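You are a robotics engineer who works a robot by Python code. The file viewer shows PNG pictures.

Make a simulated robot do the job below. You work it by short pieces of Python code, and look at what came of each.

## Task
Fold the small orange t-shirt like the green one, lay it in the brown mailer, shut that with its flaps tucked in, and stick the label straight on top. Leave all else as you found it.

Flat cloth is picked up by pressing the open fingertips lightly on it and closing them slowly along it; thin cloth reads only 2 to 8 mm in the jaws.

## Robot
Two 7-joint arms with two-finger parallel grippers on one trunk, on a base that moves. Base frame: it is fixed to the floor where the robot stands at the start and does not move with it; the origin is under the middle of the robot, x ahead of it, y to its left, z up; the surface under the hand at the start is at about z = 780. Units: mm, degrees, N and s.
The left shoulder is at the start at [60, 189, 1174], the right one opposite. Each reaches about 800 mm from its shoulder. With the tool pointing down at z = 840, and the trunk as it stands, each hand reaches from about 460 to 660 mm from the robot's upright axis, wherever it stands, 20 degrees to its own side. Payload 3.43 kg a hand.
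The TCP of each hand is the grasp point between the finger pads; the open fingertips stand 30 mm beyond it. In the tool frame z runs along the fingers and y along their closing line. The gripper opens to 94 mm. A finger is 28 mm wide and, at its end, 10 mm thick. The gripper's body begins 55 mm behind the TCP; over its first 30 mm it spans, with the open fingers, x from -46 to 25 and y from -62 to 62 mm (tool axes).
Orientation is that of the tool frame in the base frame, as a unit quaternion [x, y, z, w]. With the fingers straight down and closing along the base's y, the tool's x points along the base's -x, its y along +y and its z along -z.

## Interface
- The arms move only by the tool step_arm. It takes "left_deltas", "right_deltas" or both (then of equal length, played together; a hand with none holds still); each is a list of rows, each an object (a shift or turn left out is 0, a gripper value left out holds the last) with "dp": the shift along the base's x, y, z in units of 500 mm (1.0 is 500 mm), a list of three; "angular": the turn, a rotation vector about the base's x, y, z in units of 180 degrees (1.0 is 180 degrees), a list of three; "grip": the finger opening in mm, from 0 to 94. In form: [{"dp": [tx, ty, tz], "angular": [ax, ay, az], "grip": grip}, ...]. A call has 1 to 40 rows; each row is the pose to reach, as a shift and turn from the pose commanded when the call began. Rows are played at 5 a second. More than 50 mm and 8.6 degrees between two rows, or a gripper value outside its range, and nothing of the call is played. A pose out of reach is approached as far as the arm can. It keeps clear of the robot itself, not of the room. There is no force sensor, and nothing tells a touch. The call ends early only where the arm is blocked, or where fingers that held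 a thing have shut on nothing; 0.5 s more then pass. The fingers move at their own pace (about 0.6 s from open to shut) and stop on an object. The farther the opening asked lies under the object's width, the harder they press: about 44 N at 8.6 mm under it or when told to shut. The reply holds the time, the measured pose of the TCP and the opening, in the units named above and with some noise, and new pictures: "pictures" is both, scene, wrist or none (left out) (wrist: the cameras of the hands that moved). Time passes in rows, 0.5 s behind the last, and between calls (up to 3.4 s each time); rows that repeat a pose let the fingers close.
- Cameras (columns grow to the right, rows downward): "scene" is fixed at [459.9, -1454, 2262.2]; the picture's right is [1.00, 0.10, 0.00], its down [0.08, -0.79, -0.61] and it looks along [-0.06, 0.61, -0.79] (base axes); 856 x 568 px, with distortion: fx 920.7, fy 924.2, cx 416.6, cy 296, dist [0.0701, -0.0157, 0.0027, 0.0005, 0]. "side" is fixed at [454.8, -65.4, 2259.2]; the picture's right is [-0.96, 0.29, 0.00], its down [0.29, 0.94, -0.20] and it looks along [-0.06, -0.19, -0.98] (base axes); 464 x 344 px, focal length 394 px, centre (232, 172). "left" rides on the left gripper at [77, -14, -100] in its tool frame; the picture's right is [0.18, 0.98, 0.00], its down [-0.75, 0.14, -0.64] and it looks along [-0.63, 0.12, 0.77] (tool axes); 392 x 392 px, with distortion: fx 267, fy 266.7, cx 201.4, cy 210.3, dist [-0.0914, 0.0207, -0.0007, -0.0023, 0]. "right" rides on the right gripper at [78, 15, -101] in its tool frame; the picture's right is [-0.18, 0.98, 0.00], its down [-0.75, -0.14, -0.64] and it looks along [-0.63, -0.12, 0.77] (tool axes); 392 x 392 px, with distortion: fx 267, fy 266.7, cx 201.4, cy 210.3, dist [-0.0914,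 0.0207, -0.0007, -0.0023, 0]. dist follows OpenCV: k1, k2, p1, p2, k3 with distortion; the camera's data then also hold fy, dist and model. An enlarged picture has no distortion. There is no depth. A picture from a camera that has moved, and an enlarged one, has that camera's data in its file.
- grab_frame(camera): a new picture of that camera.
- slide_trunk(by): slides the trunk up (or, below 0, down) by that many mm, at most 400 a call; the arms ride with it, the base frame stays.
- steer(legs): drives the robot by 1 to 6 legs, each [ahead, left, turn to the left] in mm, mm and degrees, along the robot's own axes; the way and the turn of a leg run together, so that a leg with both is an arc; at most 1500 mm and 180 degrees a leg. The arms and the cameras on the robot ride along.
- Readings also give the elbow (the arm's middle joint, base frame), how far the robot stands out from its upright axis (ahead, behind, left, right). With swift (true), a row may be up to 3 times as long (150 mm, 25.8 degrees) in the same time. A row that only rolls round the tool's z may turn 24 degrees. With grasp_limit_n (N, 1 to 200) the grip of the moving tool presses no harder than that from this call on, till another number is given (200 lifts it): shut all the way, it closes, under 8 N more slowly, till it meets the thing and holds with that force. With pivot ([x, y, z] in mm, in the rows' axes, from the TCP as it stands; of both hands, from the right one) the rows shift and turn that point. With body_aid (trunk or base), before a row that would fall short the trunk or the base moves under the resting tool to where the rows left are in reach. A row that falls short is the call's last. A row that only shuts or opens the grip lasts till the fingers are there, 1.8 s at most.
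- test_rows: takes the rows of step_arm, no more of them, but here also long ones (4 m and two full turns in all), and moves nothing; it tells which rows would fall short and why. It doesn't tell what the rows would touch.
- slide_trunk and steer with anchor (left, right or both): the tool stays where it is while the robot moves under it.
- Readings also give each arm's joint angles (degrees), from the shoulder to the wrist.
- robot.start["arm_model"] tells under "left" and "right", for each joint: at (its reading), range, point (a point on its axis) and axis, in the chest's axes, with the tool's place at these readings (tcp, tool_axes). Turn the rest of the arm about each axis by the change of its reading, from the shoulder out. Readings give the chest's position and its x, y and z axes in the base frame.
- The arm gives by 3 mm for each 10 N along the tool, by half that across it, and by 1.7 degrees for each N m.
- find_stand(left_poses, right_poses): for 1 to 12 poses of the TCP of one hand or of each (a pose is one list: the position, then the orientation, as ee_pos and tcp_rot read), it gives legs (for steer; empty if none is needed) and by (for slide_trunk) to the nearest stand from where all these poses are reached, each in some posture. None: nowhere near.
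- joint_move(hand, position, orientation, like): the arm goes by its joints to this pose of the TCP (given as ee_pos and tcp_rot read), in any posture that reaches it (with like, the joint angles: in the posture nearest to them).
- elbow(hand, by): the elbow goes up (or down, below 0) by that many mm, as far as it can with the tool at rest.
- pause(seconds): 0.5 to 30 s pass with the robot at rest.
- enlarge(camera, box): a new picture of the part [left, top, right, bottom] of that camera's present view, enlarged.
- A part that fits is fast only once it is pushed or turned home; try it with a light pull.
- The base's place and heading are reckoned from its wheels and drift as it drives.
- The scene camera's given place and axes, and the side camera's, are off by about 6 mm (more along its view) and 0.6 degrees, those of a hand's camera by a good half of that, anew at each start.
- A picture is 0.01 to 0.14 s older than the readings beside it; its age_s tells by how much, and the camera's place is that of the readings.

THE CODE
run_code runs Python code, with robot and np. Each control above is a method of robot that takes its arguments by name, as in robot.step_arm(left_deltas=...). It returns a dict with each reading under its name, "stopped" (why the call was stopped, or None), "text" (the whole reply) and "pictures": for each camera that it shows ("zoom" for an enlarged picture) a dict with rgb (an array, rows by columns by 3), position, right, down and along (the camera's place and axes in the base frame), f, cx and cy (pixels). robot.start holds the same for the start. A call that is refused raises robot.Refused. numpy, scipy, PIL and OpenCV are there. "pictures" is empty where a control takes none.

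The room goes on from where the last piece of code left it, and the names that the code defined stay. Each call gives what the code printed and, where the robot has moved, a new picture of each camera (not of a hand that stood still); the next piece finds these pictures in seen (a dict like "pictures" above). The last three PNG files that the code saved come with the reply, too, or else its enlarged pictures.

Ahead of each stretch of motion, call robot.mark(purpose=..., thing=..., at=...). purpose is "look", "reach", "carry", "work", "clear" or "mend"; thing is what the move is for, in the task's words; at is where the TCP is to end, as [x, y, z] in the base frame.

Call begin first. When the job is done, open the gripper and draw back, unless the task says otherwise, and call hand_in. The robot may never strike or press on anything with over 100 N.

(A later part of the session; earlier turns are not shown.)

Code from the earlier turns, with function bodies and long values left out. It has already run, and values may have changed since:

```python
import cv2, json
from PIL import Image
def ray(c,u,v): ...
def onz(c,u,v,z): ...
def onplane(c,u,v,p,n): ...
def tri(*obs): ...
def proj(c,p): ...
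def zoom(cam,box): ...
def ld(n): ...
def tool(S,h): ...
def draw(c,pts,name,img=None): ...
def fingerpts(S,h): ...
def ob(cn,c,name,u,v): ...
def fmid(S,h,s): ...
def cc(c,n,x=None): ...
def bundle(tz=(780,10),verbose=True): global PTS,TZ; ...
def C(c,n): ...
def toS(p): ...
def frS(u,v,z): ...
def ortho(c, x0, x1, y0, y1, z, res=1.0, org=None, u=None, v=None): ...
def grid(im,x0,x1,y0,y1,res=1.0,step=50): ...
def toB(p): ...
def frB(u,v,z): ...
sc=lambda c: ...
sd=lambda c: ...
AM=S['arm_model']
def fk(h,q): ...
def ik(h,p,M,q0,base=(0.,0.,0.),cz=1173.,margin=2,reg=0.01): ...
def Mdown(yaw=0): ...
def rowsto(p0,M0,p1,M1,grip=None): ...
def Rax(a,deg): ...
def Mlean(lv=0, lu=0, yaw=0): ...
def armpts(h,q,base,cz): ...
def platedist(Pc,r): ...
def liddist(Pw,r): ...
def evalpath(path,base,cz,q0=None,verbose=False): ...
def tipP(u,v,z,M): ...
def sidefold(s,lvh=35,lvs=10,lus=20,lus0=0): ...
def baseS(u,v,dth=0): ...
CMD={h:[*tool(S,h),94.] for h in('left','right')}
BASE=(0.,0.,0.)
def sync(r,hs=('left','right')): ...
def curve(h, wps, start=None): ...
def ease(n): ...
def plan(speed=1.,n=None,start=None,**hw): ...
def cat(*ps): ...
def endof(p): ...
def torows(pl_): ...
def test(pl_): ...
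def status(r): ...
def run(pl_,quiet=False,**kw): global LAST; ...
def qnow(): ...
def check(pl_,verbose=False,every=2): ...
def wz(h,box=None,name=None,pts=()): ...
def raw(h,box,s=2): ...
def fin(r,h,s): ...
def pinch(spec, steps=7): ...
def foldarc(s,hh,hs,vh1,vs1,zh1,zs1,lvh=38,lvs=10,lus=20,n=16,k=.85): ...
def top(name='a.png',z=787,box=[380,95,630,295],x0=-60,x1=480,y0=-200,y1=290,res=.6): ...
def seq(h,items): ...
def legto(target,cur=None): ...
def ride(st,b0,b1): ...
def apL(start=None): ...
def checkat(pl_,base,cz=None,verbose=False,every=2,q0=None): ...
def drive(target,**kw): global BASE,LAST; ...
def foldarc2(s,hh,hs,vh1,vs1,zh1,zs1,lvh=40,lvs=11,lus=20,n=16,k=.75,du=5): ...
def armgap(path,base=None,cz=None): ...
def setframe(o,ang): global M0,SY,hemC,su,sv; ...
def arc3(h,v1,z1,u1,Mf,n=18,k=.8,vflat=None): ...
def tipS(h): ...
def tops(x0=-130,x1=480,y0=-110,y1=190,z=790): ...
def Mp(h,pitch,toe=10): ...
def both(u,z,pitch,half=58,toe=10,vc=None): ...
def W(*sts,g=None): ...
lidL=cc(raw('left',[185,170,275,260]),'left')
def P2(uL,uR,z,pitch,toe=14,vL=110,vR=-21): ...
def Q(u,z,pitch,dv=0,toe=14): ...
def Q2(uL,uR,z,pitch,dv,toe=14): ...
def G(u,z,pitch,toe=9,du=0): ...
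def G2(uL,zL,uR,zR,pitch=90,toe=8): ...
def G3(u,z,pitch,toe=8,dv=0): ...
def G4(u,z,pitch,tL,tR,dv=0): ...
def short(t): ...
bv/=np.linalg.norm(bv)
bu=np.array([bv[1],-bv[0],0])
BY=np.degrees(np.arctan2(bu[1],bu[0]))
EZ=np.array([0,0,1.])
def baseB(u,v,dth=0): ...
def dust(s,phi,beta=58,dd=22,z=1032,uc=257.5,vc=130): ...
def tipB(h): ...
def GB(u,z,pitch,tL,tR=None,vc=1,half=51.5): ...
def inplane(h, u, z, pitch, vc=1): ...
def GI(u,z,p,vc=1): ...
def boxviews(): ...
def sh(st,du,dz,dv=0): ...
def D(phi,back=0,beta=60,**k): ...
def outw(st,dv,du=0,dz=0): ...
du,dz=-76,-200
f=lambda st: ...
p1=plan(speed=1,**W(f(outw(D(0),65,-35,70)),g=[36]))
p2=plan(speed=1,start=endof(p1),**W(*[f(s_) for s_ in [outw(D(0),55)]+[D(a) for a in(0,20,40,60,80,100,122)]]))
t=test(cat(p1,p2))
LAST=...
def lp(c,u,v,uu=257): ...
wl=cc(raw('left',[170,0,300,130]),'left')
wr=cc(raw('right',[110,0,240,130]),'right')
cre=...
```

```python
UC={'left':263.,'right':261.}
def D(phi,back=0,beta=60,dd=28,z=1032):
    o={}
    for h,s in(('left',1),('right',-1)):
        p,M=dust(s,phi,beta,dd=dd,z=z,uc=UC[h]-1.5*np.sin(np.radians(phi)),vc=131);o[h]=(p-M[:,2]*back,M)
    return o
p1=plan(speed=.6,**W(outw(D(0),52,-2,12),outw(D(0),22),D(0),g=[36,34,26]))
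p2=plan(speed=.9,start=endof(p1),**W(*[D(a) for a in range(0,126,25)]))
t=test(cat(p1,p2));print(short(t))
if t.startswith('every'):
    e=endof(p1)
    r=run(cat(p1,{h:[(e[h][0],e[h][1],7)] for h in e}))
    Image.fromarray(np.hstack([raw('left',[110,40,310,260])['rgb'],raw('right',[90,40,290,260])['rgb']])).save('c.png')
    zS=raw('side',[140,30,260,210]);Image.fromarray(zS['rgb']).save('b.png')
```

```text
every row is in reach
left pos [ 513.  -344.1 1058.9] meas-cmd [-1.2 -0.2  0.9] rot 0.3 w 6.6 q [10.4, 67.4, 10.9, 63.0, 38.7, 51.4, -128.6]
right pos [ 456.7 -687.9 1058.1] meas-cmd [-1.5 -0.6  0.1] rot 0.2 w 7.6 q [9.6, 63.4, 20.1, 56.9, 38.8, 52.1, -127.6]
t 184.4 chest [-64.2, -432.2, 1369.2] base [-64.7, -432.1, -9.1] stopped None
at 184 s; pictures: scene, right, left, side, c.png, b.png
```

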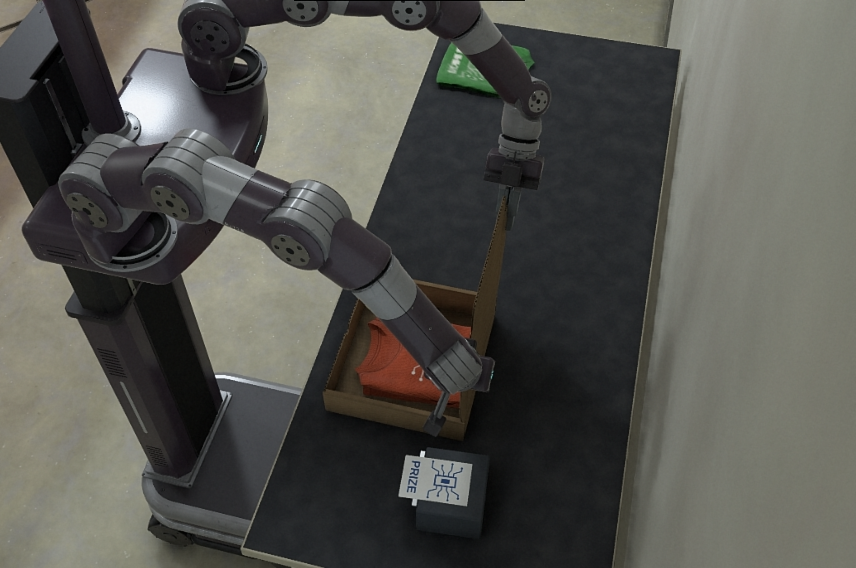

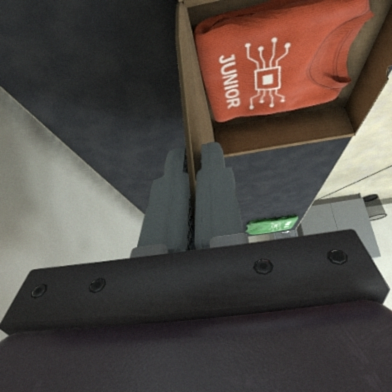

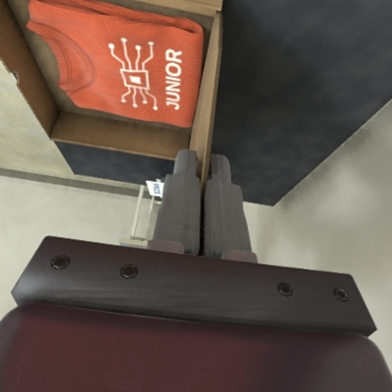

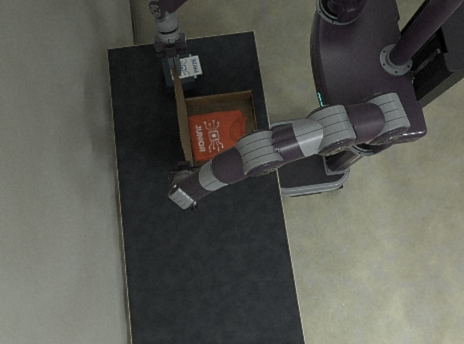

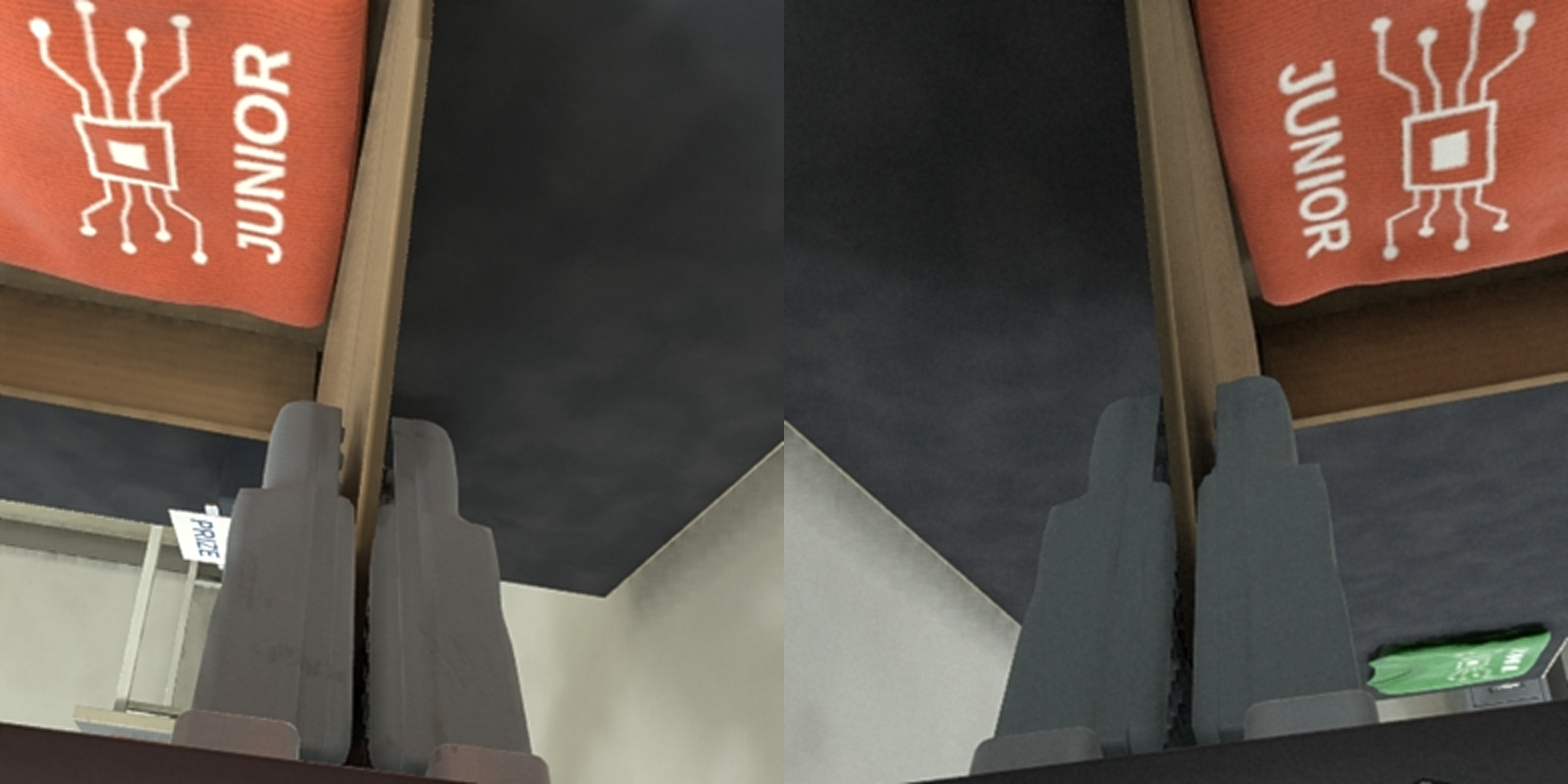

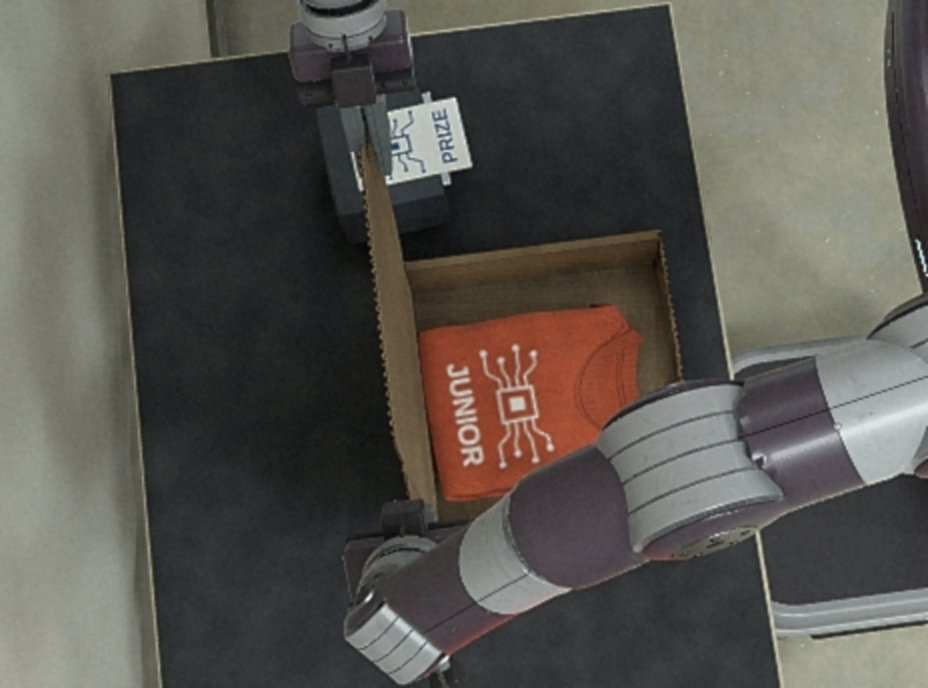

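```python
import inspect
p2=plan(speed=.9,**W(*[D(a) for a in range(25,126,25)]))
print(len(p2['left']),short(test(p2)))
print(check(p2))
print([x[2] for x in p2['left']][:3])
Image.fromarray(zoom('scene',[280,120,540,400])['rgb']).save('a.png')
Image.fromarray(robot.grab_frame(camera='left')['pictures']['left']['rgb']).save('b.png')
Image.fromarray(robot.grab_frame(camera='right')['pictures']['right']['rgb']).save('c.png')
```

```text
21 every row is in reach
{'e': 0, 'plate': 147, 'arms': -5, 'lid': -32}
[7.0, 7.0, 7.0]
at 184 s; pictures: scene, side, a.png, b.png, c.png
```

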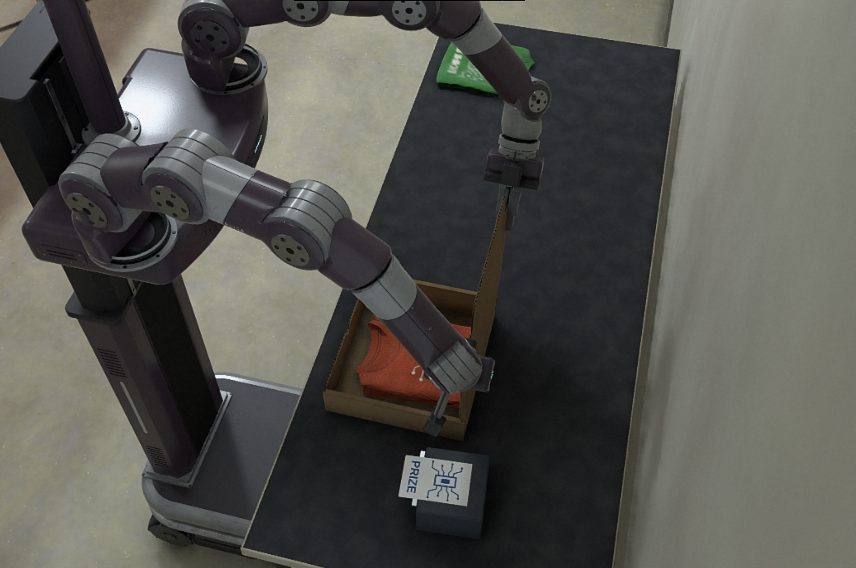

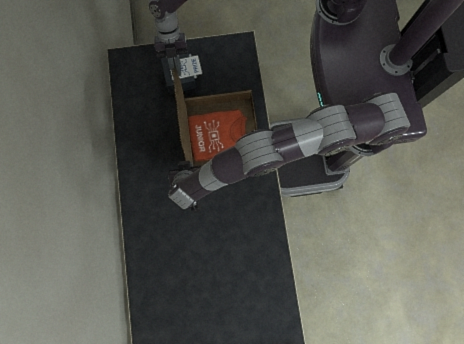

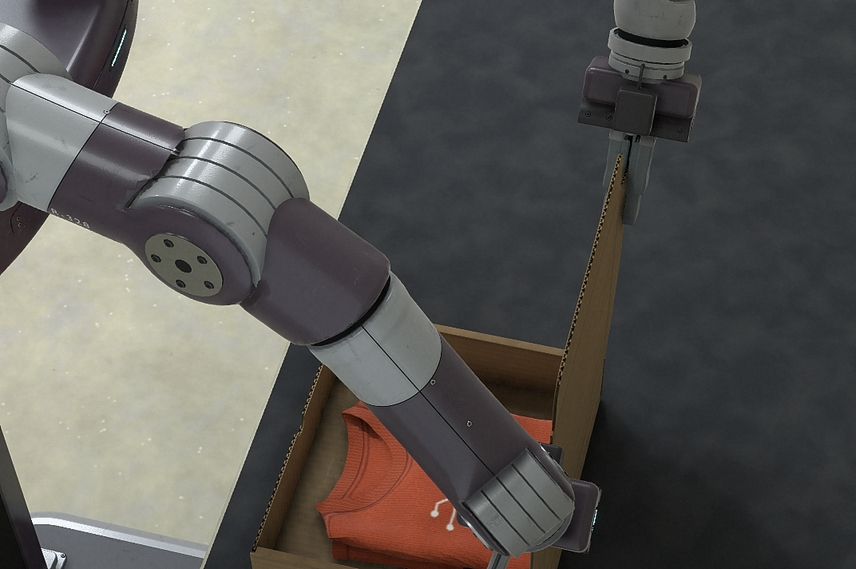

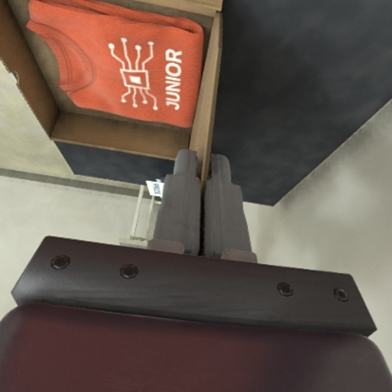

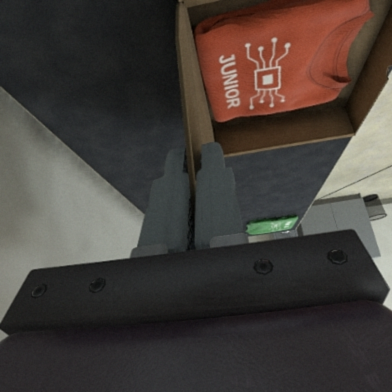

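```python
for a in (90,100,105,110,115,120,125):
    pl=plan(speed=.9,**W(*[D(x) for x in np.linspace(a/5,a,5)]))
    print(a,check(pl))
    st=D(a)
    for h,cy in(('left',-14),('right',15)):
        p,M=st[h]; print('   ',h,'cam',toB(p+M@np.array([77,cy,-100])).round(),'wrist',toB(p-M[:,2]*200).round())
```

```text
90 {'e': 0, 'plate': 156, 'arms': 128, 'lid': -32}
    left cam [ 102.  117. 1106.] wrist [ 118.  131. 1231.]
    right cam [ 100. -116. 1106.] wrist [ 116. -131. 1231.]
100 {'e': 0, 'plate': 150, 'arms': 102, 'lid': -32}
    left cam [ 107.   89. 1106.] wrist [ 121.  106. 1231.]
    right cam [ 105.  -88. 1106.] wrist [ 119. -106. 1231.]
105 {'e': 0, 'plate': 148, 'arms': 87, 'lid': -32}
    left cam [ 111.   76. 1106.] wrist [ 123.   94. 1231.]
    right cam [ 109.  -75. 1106.] wrist [ 121.  -94. 1231.]
110 {'e': 0, 'plate': 147, 'arms': 62, 'lid': -32}
    left cam [ 116.   63. 1106.] wrist [ 127.   82. 1231.]
    right cam [ 115.  -62. 1106.] wrist [ 125.  -82. 1231.]
115 {'e': 0, 'plate': 148, 'arms': 39, 'lid': -32}
    left cam [ 123.   51. 1106.] wrist [ 132.   71. 1231.]
    right cam [ 121.  -50. 1106.] wrist [ 130.  -71. 1231.]
120 {'e': 0, 'plate': 147, 'arms': 16, 'lid': -32}
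    left cam [ 130.   39. 1106.] wrist [ 138.   60. 1231.]
    right cam [ 129.  -38. 1106.] wrist [ 136.  -60. 1231.]
125 {'e': 0, 'plate': 147, 'arms': -5, 'lid': -32}
    left cam [ 139.   28. 1106.] wrist [ 145.   49. 1231.]
    right cam [ 138.  -27. 1106.] wrist [ 143.  -49. 1231.]
at 184 s; pictures: none, as the robot has not moved
```

```python
p2=plan(speed=.9,**W(*[D(a) for a in np.linspace(117/5,117,5)]))
print(len(p2['left']),short(test(p2)))
robot.mark(purpose='work',thing='dust flaps of the mailer lid',at=D(117)['right'][0].tolist())
r=run(p2)
Image.fromarray(zoom('scene',[280,120,540,400])['rgb']).save('a.png')
```

```text
20 every row is in reach
left pos [ 462.9 -398.3 1058.2] meas-cmd [-2.4  1.2  0.2] rot 0.3 w 7.3 q [-17.9, 22.1, 87.0, 35.0, 122.5, -24.6, -83.9]
right pos [ 426.5 -620.3 1057.9] meas-cmd [-2.2 -0.9 -0.1] rot 0.4 w 7.6 q [-19.2, 22.9, 85.5, 36.0, 121.9, -25.0, -82.7]
t 189.1 chest [-65.4, -432.1, 1373.7] base [-64.7, -432.1, -9.1] stopped None
at 189 s; pictures: scene, right, left, side, a.png
```

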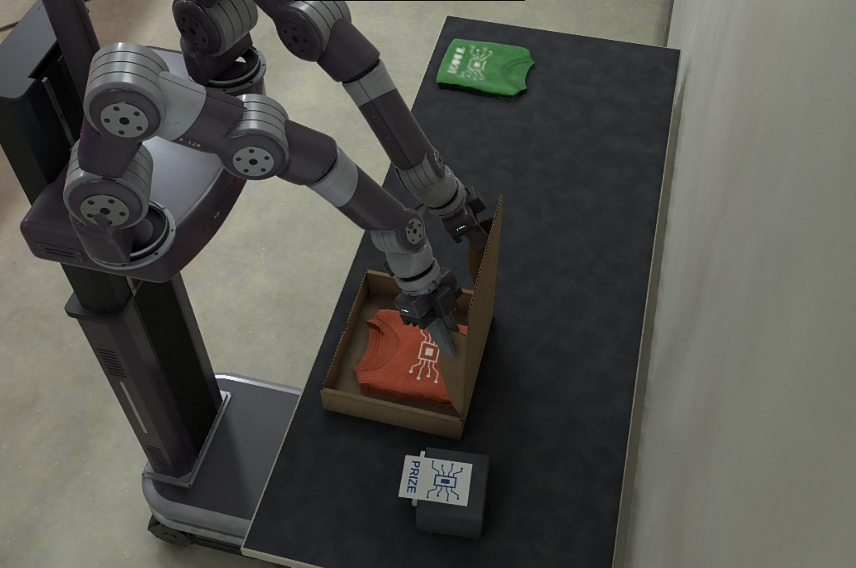

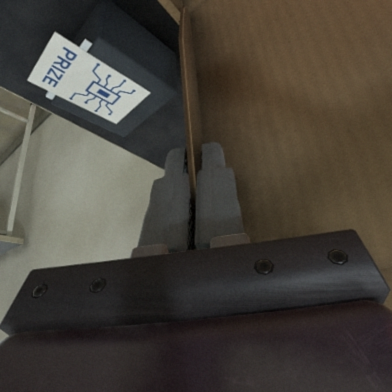

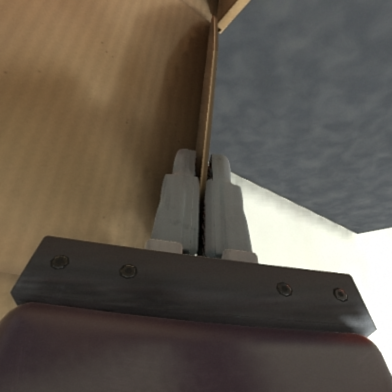

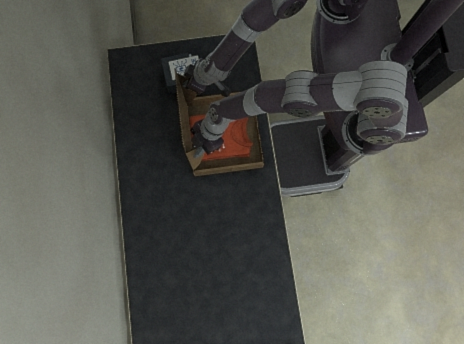

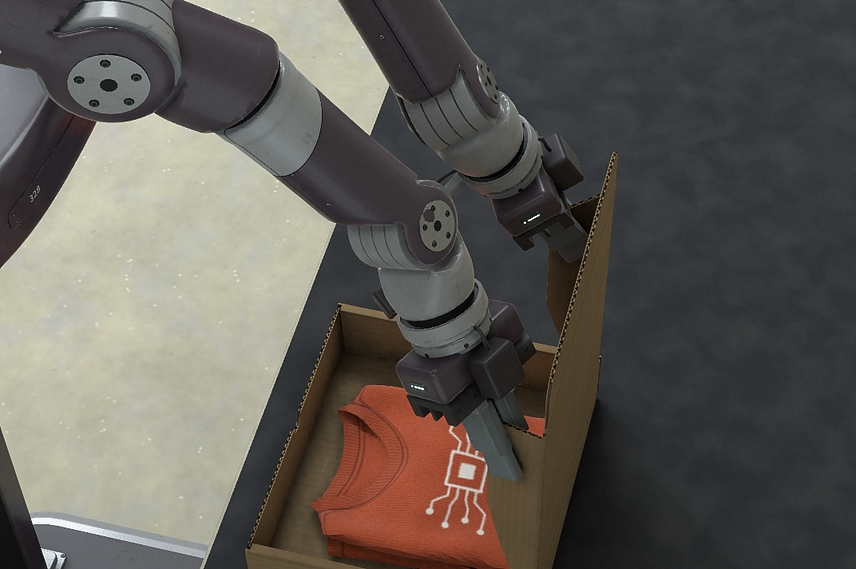

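```python
p3=plan(speed=.6,**W(D(108),D(97),g=[22,42]))
print(len(p3['left']),short(test(p3)))
robot.mark(purpose='clear',thing='dust flaps of the mailer lid',at=D(97)['right'][0].tolist())
r=run(p3)
Image.fromarray(zoom('scene',[340,170,540,440])['rgb']).save('a.png')
```

```text
7 every row is in reach
left pos [ 461.8 -385.  1059. ] meas-cmd [-1.3 -0.4  1. ] rot 0.2 w 43.2 q [-11.4, 17.6, 90.1, 40.8, 107.4, -9.5, -91.4]
right pos [ 421.  -633.3 1058.1] meas-cmd [-1.  -0.5  0.1] rot 0.5 w 40.6 q [-13.0, 18.2, 89.6, 40.8, 106.4, -10.5, -89.2]
t 191.4 chest [-65.9, -431.9, 1380.2] base [-64.7, -432.1, -9.1] stopped None
at 191 s; pictures: scene, right, left, side, a.png
```

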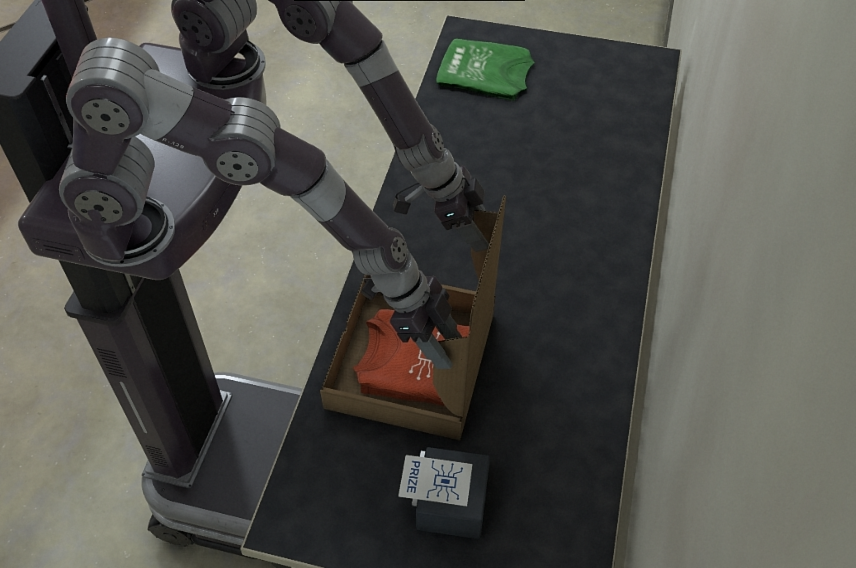

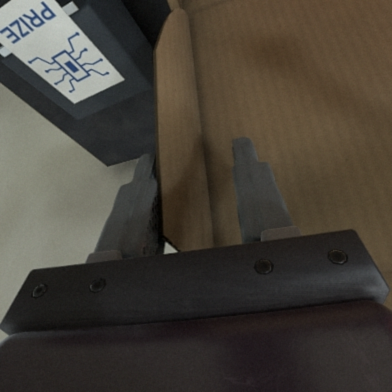

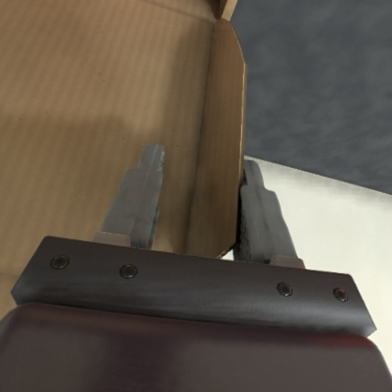

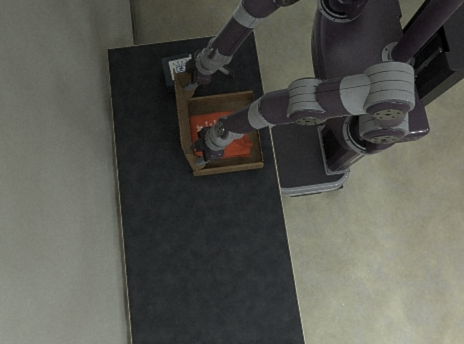

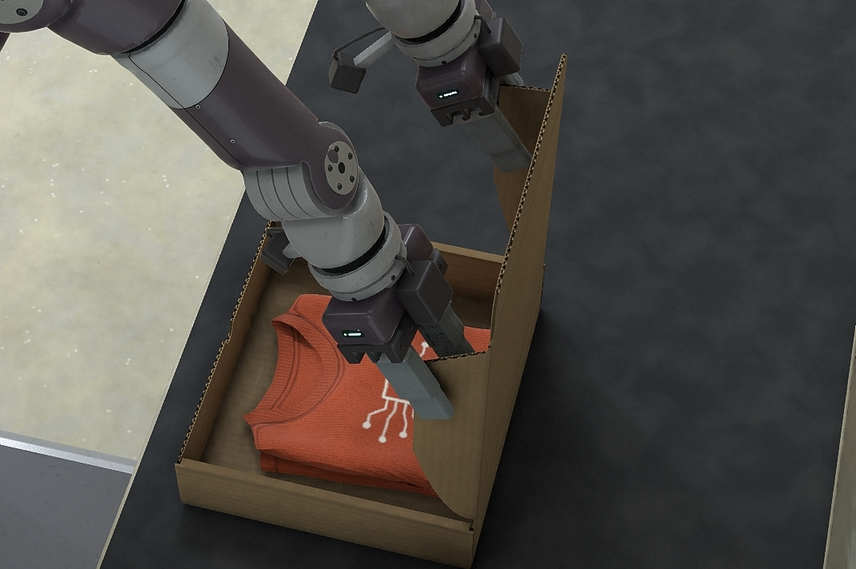

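```python
zl=zoom('left',[170,0,330,290]);zr=zoom('right',[90,0,250,290])
Image.fromarray(zl['rgb']).save('a.png');Image.fromarray(zr['rgb']).save('b.png')
print(zl['rgb'].shape)
```

```text
(392, 392, 3)
at 191 s; pictures: a.png, b.png
```

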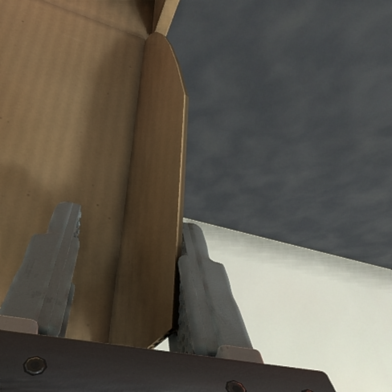

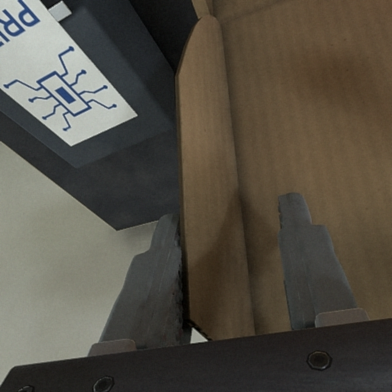

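```python
pl={h:[[CMD[h][0],CMD[h][1],g] for g in (52,62,70,70)] for h in('left','right')}
r=run(pl)
zl=zoom('left',[150,0,350,290]);zr=zoom('right',[60,0,260,290])
Image.fromarray(cv2.resize(zl['rgb'],None,fx=2,fy=2,interpolation=cv2.INTER_CUBIC)).save('a.png');Image.fromarray(cv2.resize(zr['rgb'],None,fx=2,fy=2,interpolation=cv2.INTER_CUBIC)).save('b.png')
Image.fromarray(zoom('scene',[340,170,540,440])['rgb']).save('c.png')
```

```text
left pos [ 462.  -384.8 1059.2] meas-cmd [-1.1 -0.2  1.2] rot 0.2 w 69.6 q [-11.4, 17.3, 91.0, 40.0, 106.9, -9.6, -90.9]
right pos [ 420.7 -633.2 1058.6] meas-cmd [-1.3 -0.4  0.6] rot 0.3 w 70.0 q [-12.9, 17.6, 90.7, 40.0, 105.8, -10.4, -88.6]
t 193.0 chest [-65.9, -431.9, 1380.2] base [-64.7, -432.1, -9.1] stopped None
at 193 s; pictures: scene, right, left, side, a.png, b.png, c.png
```

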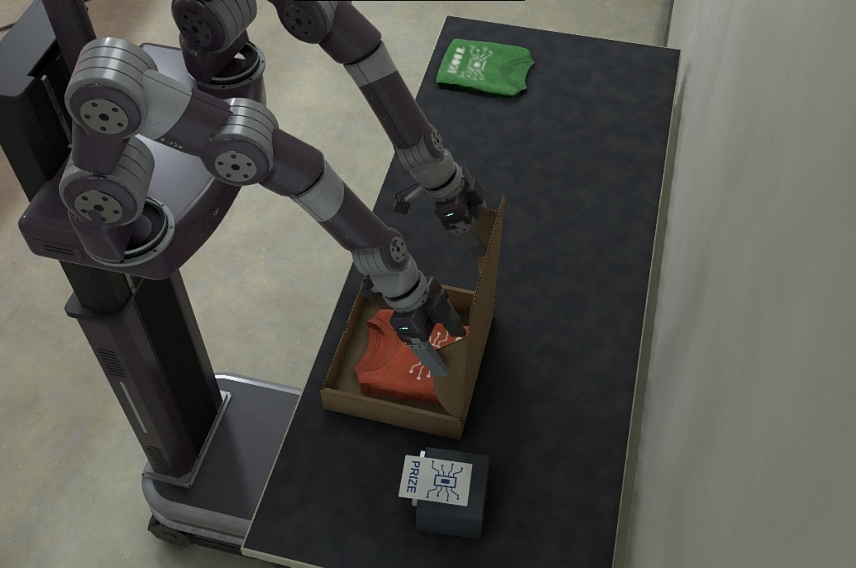

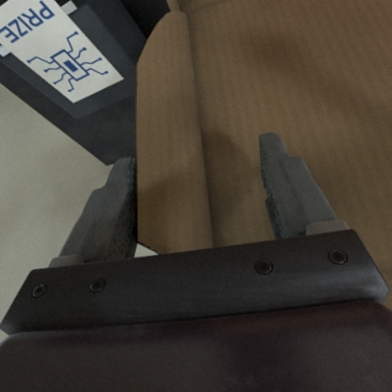

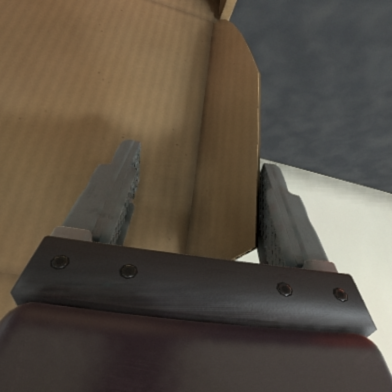

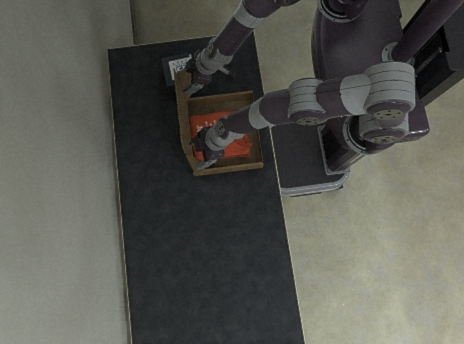

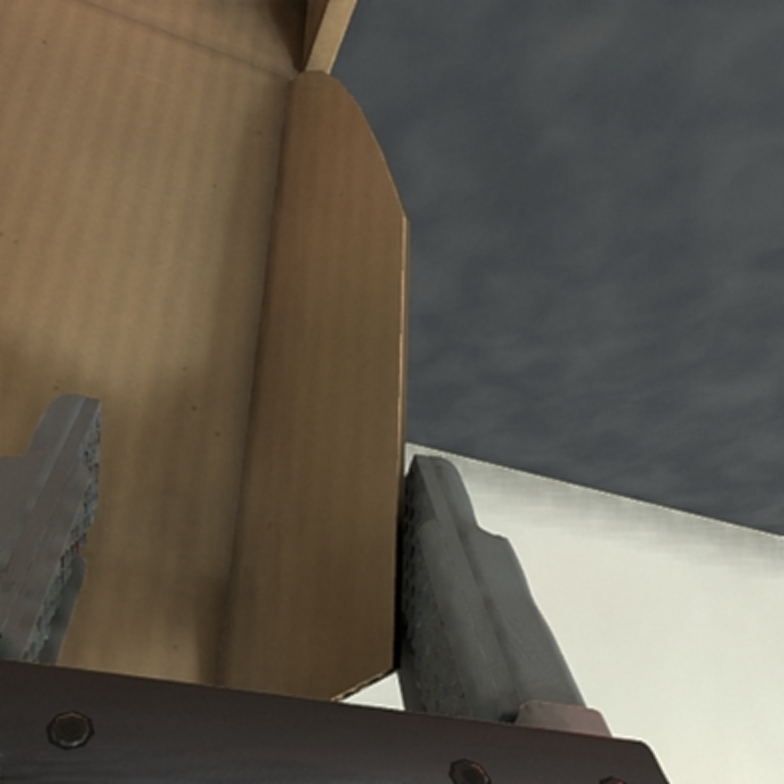

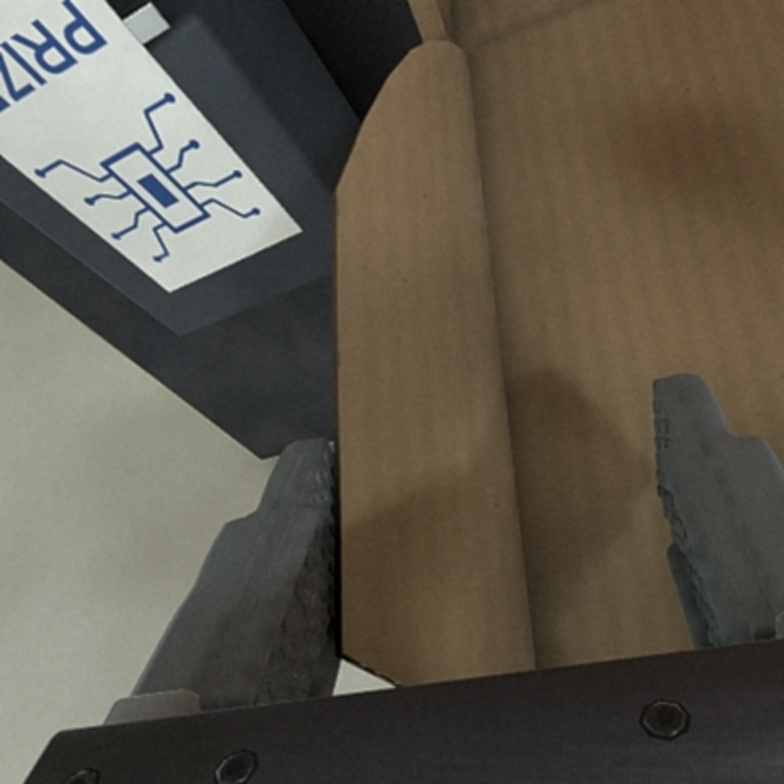

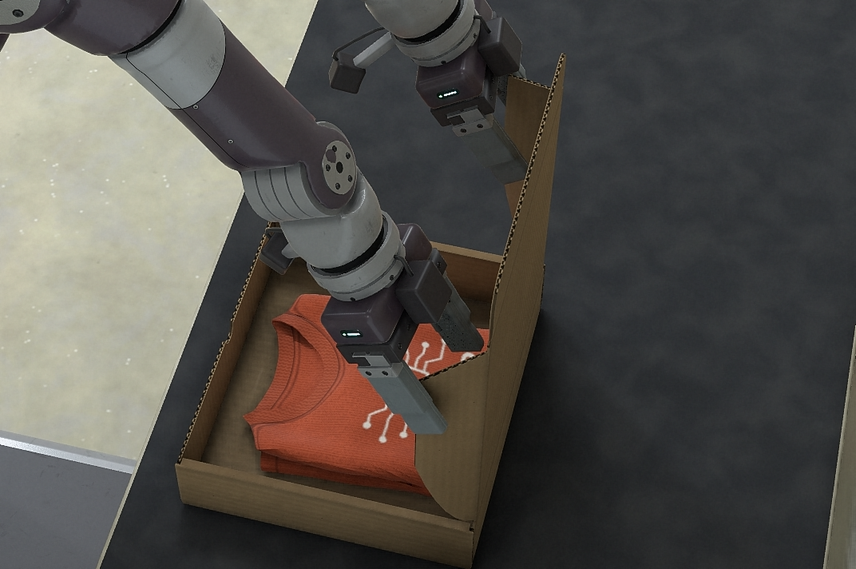

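```python
zs=raw('scene',[305,255,505,445]);Image.fromarray(zs['rgb']).save('a.png')
zB=raw('side',[165,75,290,190]);Image.fromarray(grid(ortho(sd(zB),-70,290,-190,190,848,.5),-70,290,-190,190,.5)).save('b.png')
print(zs['rgb'].shape)
print(AM['left']['range'],AM['right']['range'],UC)
print(fk('left',LAST['left_joint angles']))
```

```text
(1138, 1712, 3)
[[-129.0, 129.0], [-18.0, 155.0], [-26.0, 95.0], [2.0, 147.0], [-164.0, 164.0], [-115.0, 55.0], [-172.0, 172.0]] [[-129.0, 129.0], [-18.0, 155.0], [-26.0, 95.0], [2.0, 147.0], [-164.0, 164.0], [-115.0, 55.0], [-172.0, 172.0]] {'left': 263.0, 'right': 261.0}
(array([ 513. ,  132.2, -319.7]), array([[-0.9, -0.1,  0.5],
       [-0.1,  1. ,  0.1],
       [-0.5, -0. , -0.9]]), array([[  59. ,  190.7,  -99.9],
       [  58.9,  190.9,    0.1],
       [ 105.1,  181.8,  151.7],
       [ 242.2,  154. ,   69.2],
       [ 315.8,  139.1,   13.8],
       [ 410.6,  119.7, -142.5],
       [ 445.6,  124. , -203. ]]))
at 193 s; pictures: a.png, b.png
```

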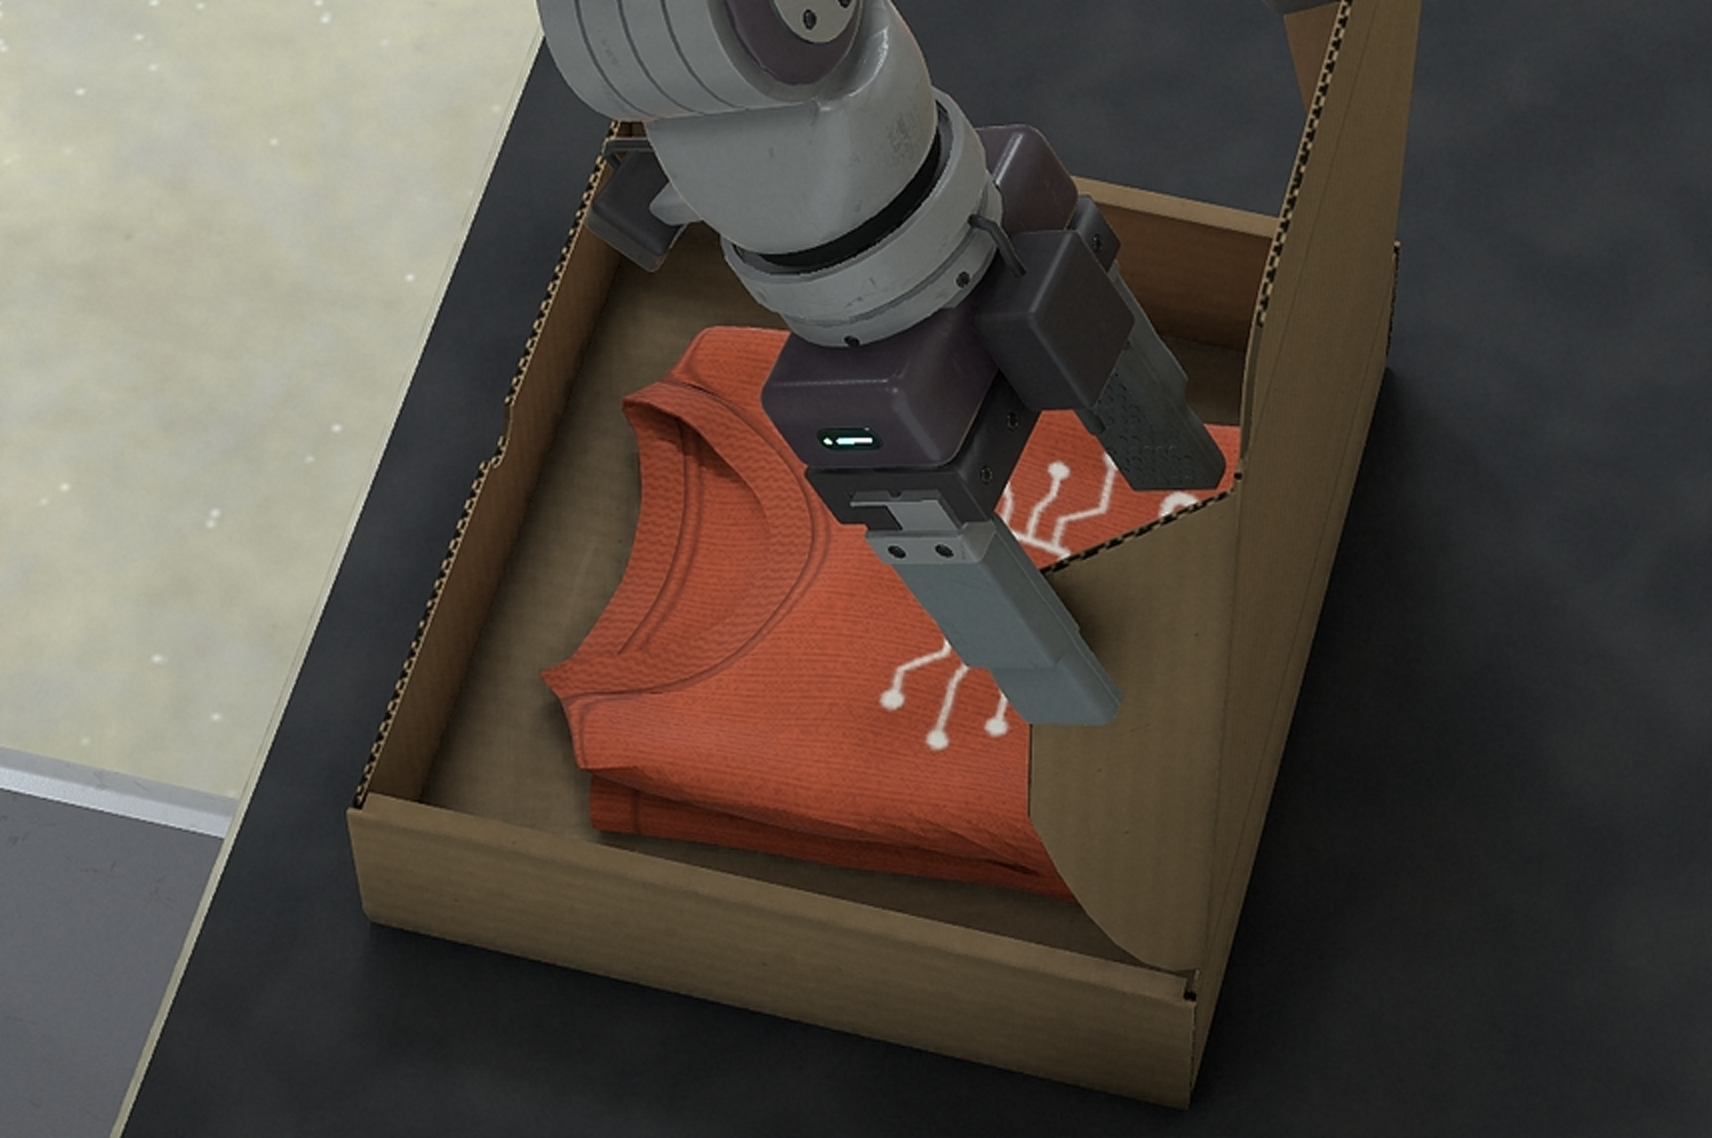

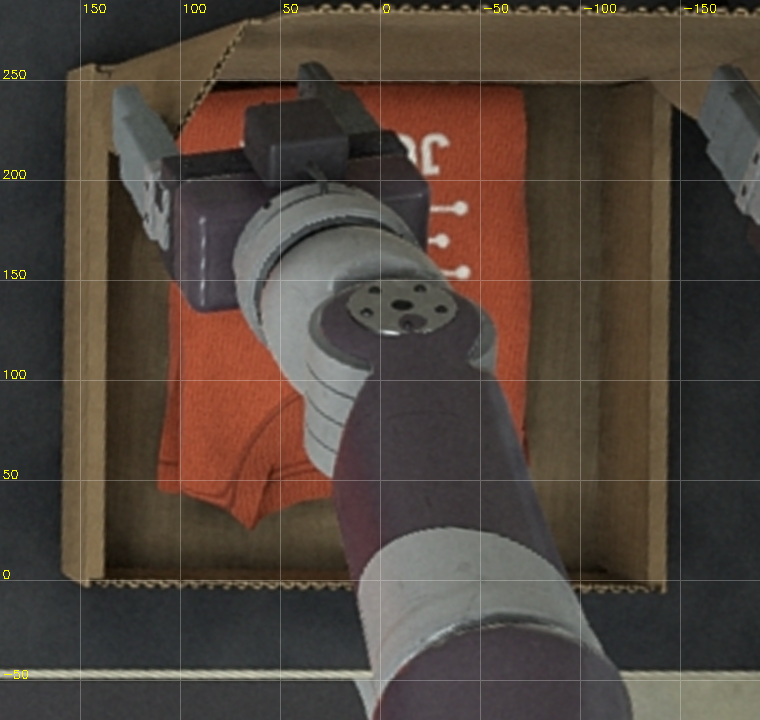

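```python
c=sc(zs)
for nme,(u,v),z in [('top front',(348,812),847.5),('top back',(1195,1003),847.5),('bot front',(368,921),782),('bot back',(1189,1108),782),('top back L',(1398,243),847.5),('bot back L',(1387,368),782),('inner top front',(366,793),847.5),('notch R',(484,464),847.5),('notch L',(506,405),847.5)]:
    print(nme,toB(onz(c,u,v,z)).round(1))
# dust flap outline on the scene picture
HU,HZ=252.,846.
def el(th): a=np.radians(th);return -np.cos(a)*bu+np.sin(a)*EZ
def nn(th): a=np.radians(th);return -np.sin(a)*bu-np.cos(a)*EZ
def SW(th,phi=97,beta=60,dd=28,l=186,back=0,hu=None,vc=131,dv=0):
    o={}
    for h,s in(('left',1),('right',-1)):
        f=np.radians(phi);b=np.radians(beta);d=np.cos(f)*s*bv+np.sin(f)*nn(th)
        t=-d*np.cos(b)-el(th)*np.sin(b);x=d*np.sin(b)-el(th)*np.cos(b);M=np.array([x,np.cross(t,x),t]).T
        o[h]=(frB((UC[h]-1.5 if hu is None else hu[h]),s*vc+dv,HZ)+el(th)*l+d*dd-(30+back)*t,M)
    return o
print(SW(90)['left'][0],D(97)['left'][0])
import time
for ub,cz in [(-295,1380),(-350,1380),(-400,1380),(-400,1280),(-450,1380),(-450,1280),(-450,1180),(-500,1280),(-500,1180)]:
    q=qnow();b=baseB(ub,-3);out=[]
    for th in (90,80,70,60,50,40,28):
        p,M=SW(th)['left'];q['left'],e=ik('left',p,M,q['left'],b,cz);A=armpts('left',q['left'],b,cz)
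        out.append((th,round(e),round(platedist(A[0],A[2]))))
    print(ub,cz,out,q['left'].round())
```

```text
top front [  -6.7 -142.1  847.5]
top back [ 252.8 -143.7  847.5]
bot front [  -6.5 -141.2  782. ]
bot back [ 252.9 -142.5  782. ]
top back L [255.2 144.  847.5]
bot back L [256.1 142.1 782. ]
inner top front [  -3.5 -134.5  847.5]
notch R [ -4.5 -10.8 847.5]
notch L [ -4.5  12.6 847.5]
[ 463.1 -384.6 1058. ] [ 463.1 -384.6 1058. ]
-295 1380 [(90, 0, 155), (80, 0, 116), (70, 0, 79), (60, 0, 42), (50, 0, 17), (40, 0, 1), (28, 0, 47)] [ -41.  107.   66.   19.   45. -101.   15.]
-350 1380 [(90, 0, 198), (80, 0, 138), (70, 0, 111), (60, 0, 82), (50, 0, 55), (40, 0, 36), (28, 0, 59)] [-28. 106.  65.  13.  31. -95.   8.]
-400 1380 [(90, 0, 233), (80, 0, 146), (70, 0, 125), (60, 0, 101), (50, 0, 79), (40, 0, 60), (28, 0, 75)] [-21. 108.  60.   7.  25. -88.   4.]
-400 1280 [(90, 0, 249), (80, 0, 178), (70, 0, 151), (60, 0, 114), (50, 0, 88), (40, 0, 70), (28, 0, 58)] [-21.  71.  83.  29.  25. -95.   8.]
-450 1380 [(90, 0, 246), (80, 0, 175), (70, 0, 135), (60, 0, 115), (50, 0, 93), (40, 0, 79), (28, 0, 97)] [-17. 112.  51.   4.  21. -80.   2.]
-450 1280 [(90, 0, 270), (80, 0, 207), (70, 0, 163), (60, 0, 138), (50, 0, 111), (40, 0, 92), (28, 0, 81)] [-17.  74.  81.  19.  21. -86.   4.]
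-450 1180 [(90, 3, 322), (80, 0, 288), (70, 0, 202), (60, 0, 164), (50, 0, 127), (40, 0, 99), (28, 0, 85)] [-17.  40.  92.  43.  21. -88.   5.]
-500 1280 [(90, 6, 298), (80, 0, 260), (70, 0, 172), (60, 0, 147), (50, 0, 124), (40, 0, 109), (28, 0, 99)] [-14.  80.  77.   7.  18. -76.   1.]
-500 1180 [(90, 17, 320), (80, 0, 310), (70, 0, 230), (60, 0, 180), (50, 0, 153), (40, 0, 125), (28, 0, 107)] [-14.  45.  90.  30.  18. -78.   2.]
at 193 s; pictures: none, as the robot has not moved
```

```python
bO=frB(-5.7,1.6,0);BY=-9.35
bu=np.array([np.cos(np.radians(BY)),np.sin(np.radians(BY)),0]);bv=np.array([-bu[1],bu[0],0])
hemC=bO.copy();su=bu.copy();sv=bv.copy();SY=BY
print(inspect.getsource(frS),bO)
def boxlines(th,phi=(60,60),psi=0,du=0,dv=0,dz=0,hu=257.5):
    o=bu*du+bv*dv+EZ*dz;L=[]
    F=lambda u,v,z:frB(u,v,z)+o
    for s in(1,-1):
        L+=[[F(0,s*143.5,847.5),F(259.5,s*143.5,847.5),F(259.5,s*134,847.5),F(0,s*134,847.5),F(0,s*143.5,847.5),F(0,s*143.5,782),F(259.5,s*143.5,782),F(259.5,s*143.5,847.5)]]
    L+=[[F(0,134,847.5),F(0,-134,847.5)],[F(3.5,134,847.5),F(3.5,-134,847.5)],[F(0,143.5,782),F(0,-143.5,782)]]
    H=lambda l,v:F(hu,v,HZ)+el(th)*l
    L+=[[H(0,131),H(255,131),H(255,-131),H(0,-131),H(0,131)]]
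    for s,f in zip((1,-1),phi):
        d=np.cos(np.radians(f))*s*bv+np.sin(np.radians(f))*nn(th)
        L+=[[H(l,s*131)+d*r for l,r in[(5,0),(12,18),(35,40),(70,55),(229,55),(251,0)]]]
    e=el(th-psi)
    L+=[[H(255,128),H(255,121)+e*49,H(255,-121)+e*49,H(255,-128)]]
    return L
def overlay(c,L,name,pts=()):
    im=np.ascontiguousarray(c['rgb'].copy())
    for ln in L:
        for a,b in zip(ln,ln[1:]):
            P=[a+(b-a)*t for t in np.linspace(0,1,40)]
            for p in P:
                if (p-c['position'])@np.array(c['along'])>20:
                    u,v=proj(c,p)
                    if 0<=u<im.shape[1] and 0<=v<im.shape[0]: cv2.circle(im,(int(round(u)),int(round(v))),1,(0,255,255),-1)
    for p in pts:
        u,v=proj(c,p)
        if abs(u)<5000 and abs(v)<5000: cv2.circle(im,(int(round(u)),int(round(v))),3,(255,255,0),1)
    Image.fromarray(im).save(name)
cl=cc(raw('left',[100,0,380,280]),'left');cr=cc(raw('right',[30,0,310,280]),'right')
overlay(cl,boxlines(90),'a.png',fingerpts(LAST,'left'));overlay(cr,boxlines(90),'b.png',fingerpts(LAST,'right'))
cs=sc(raw('scene',[305,180,525,445],1));overlay(cs,boxlines(90),'c.png',fingerpts(LAST,'left')+fingerpts(LAST,'right'))
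```

```text
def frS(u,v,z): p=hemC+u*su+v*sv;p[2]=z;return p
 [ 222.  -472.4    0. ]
at 193 s; pictures: a.png, b.png, c.png
```

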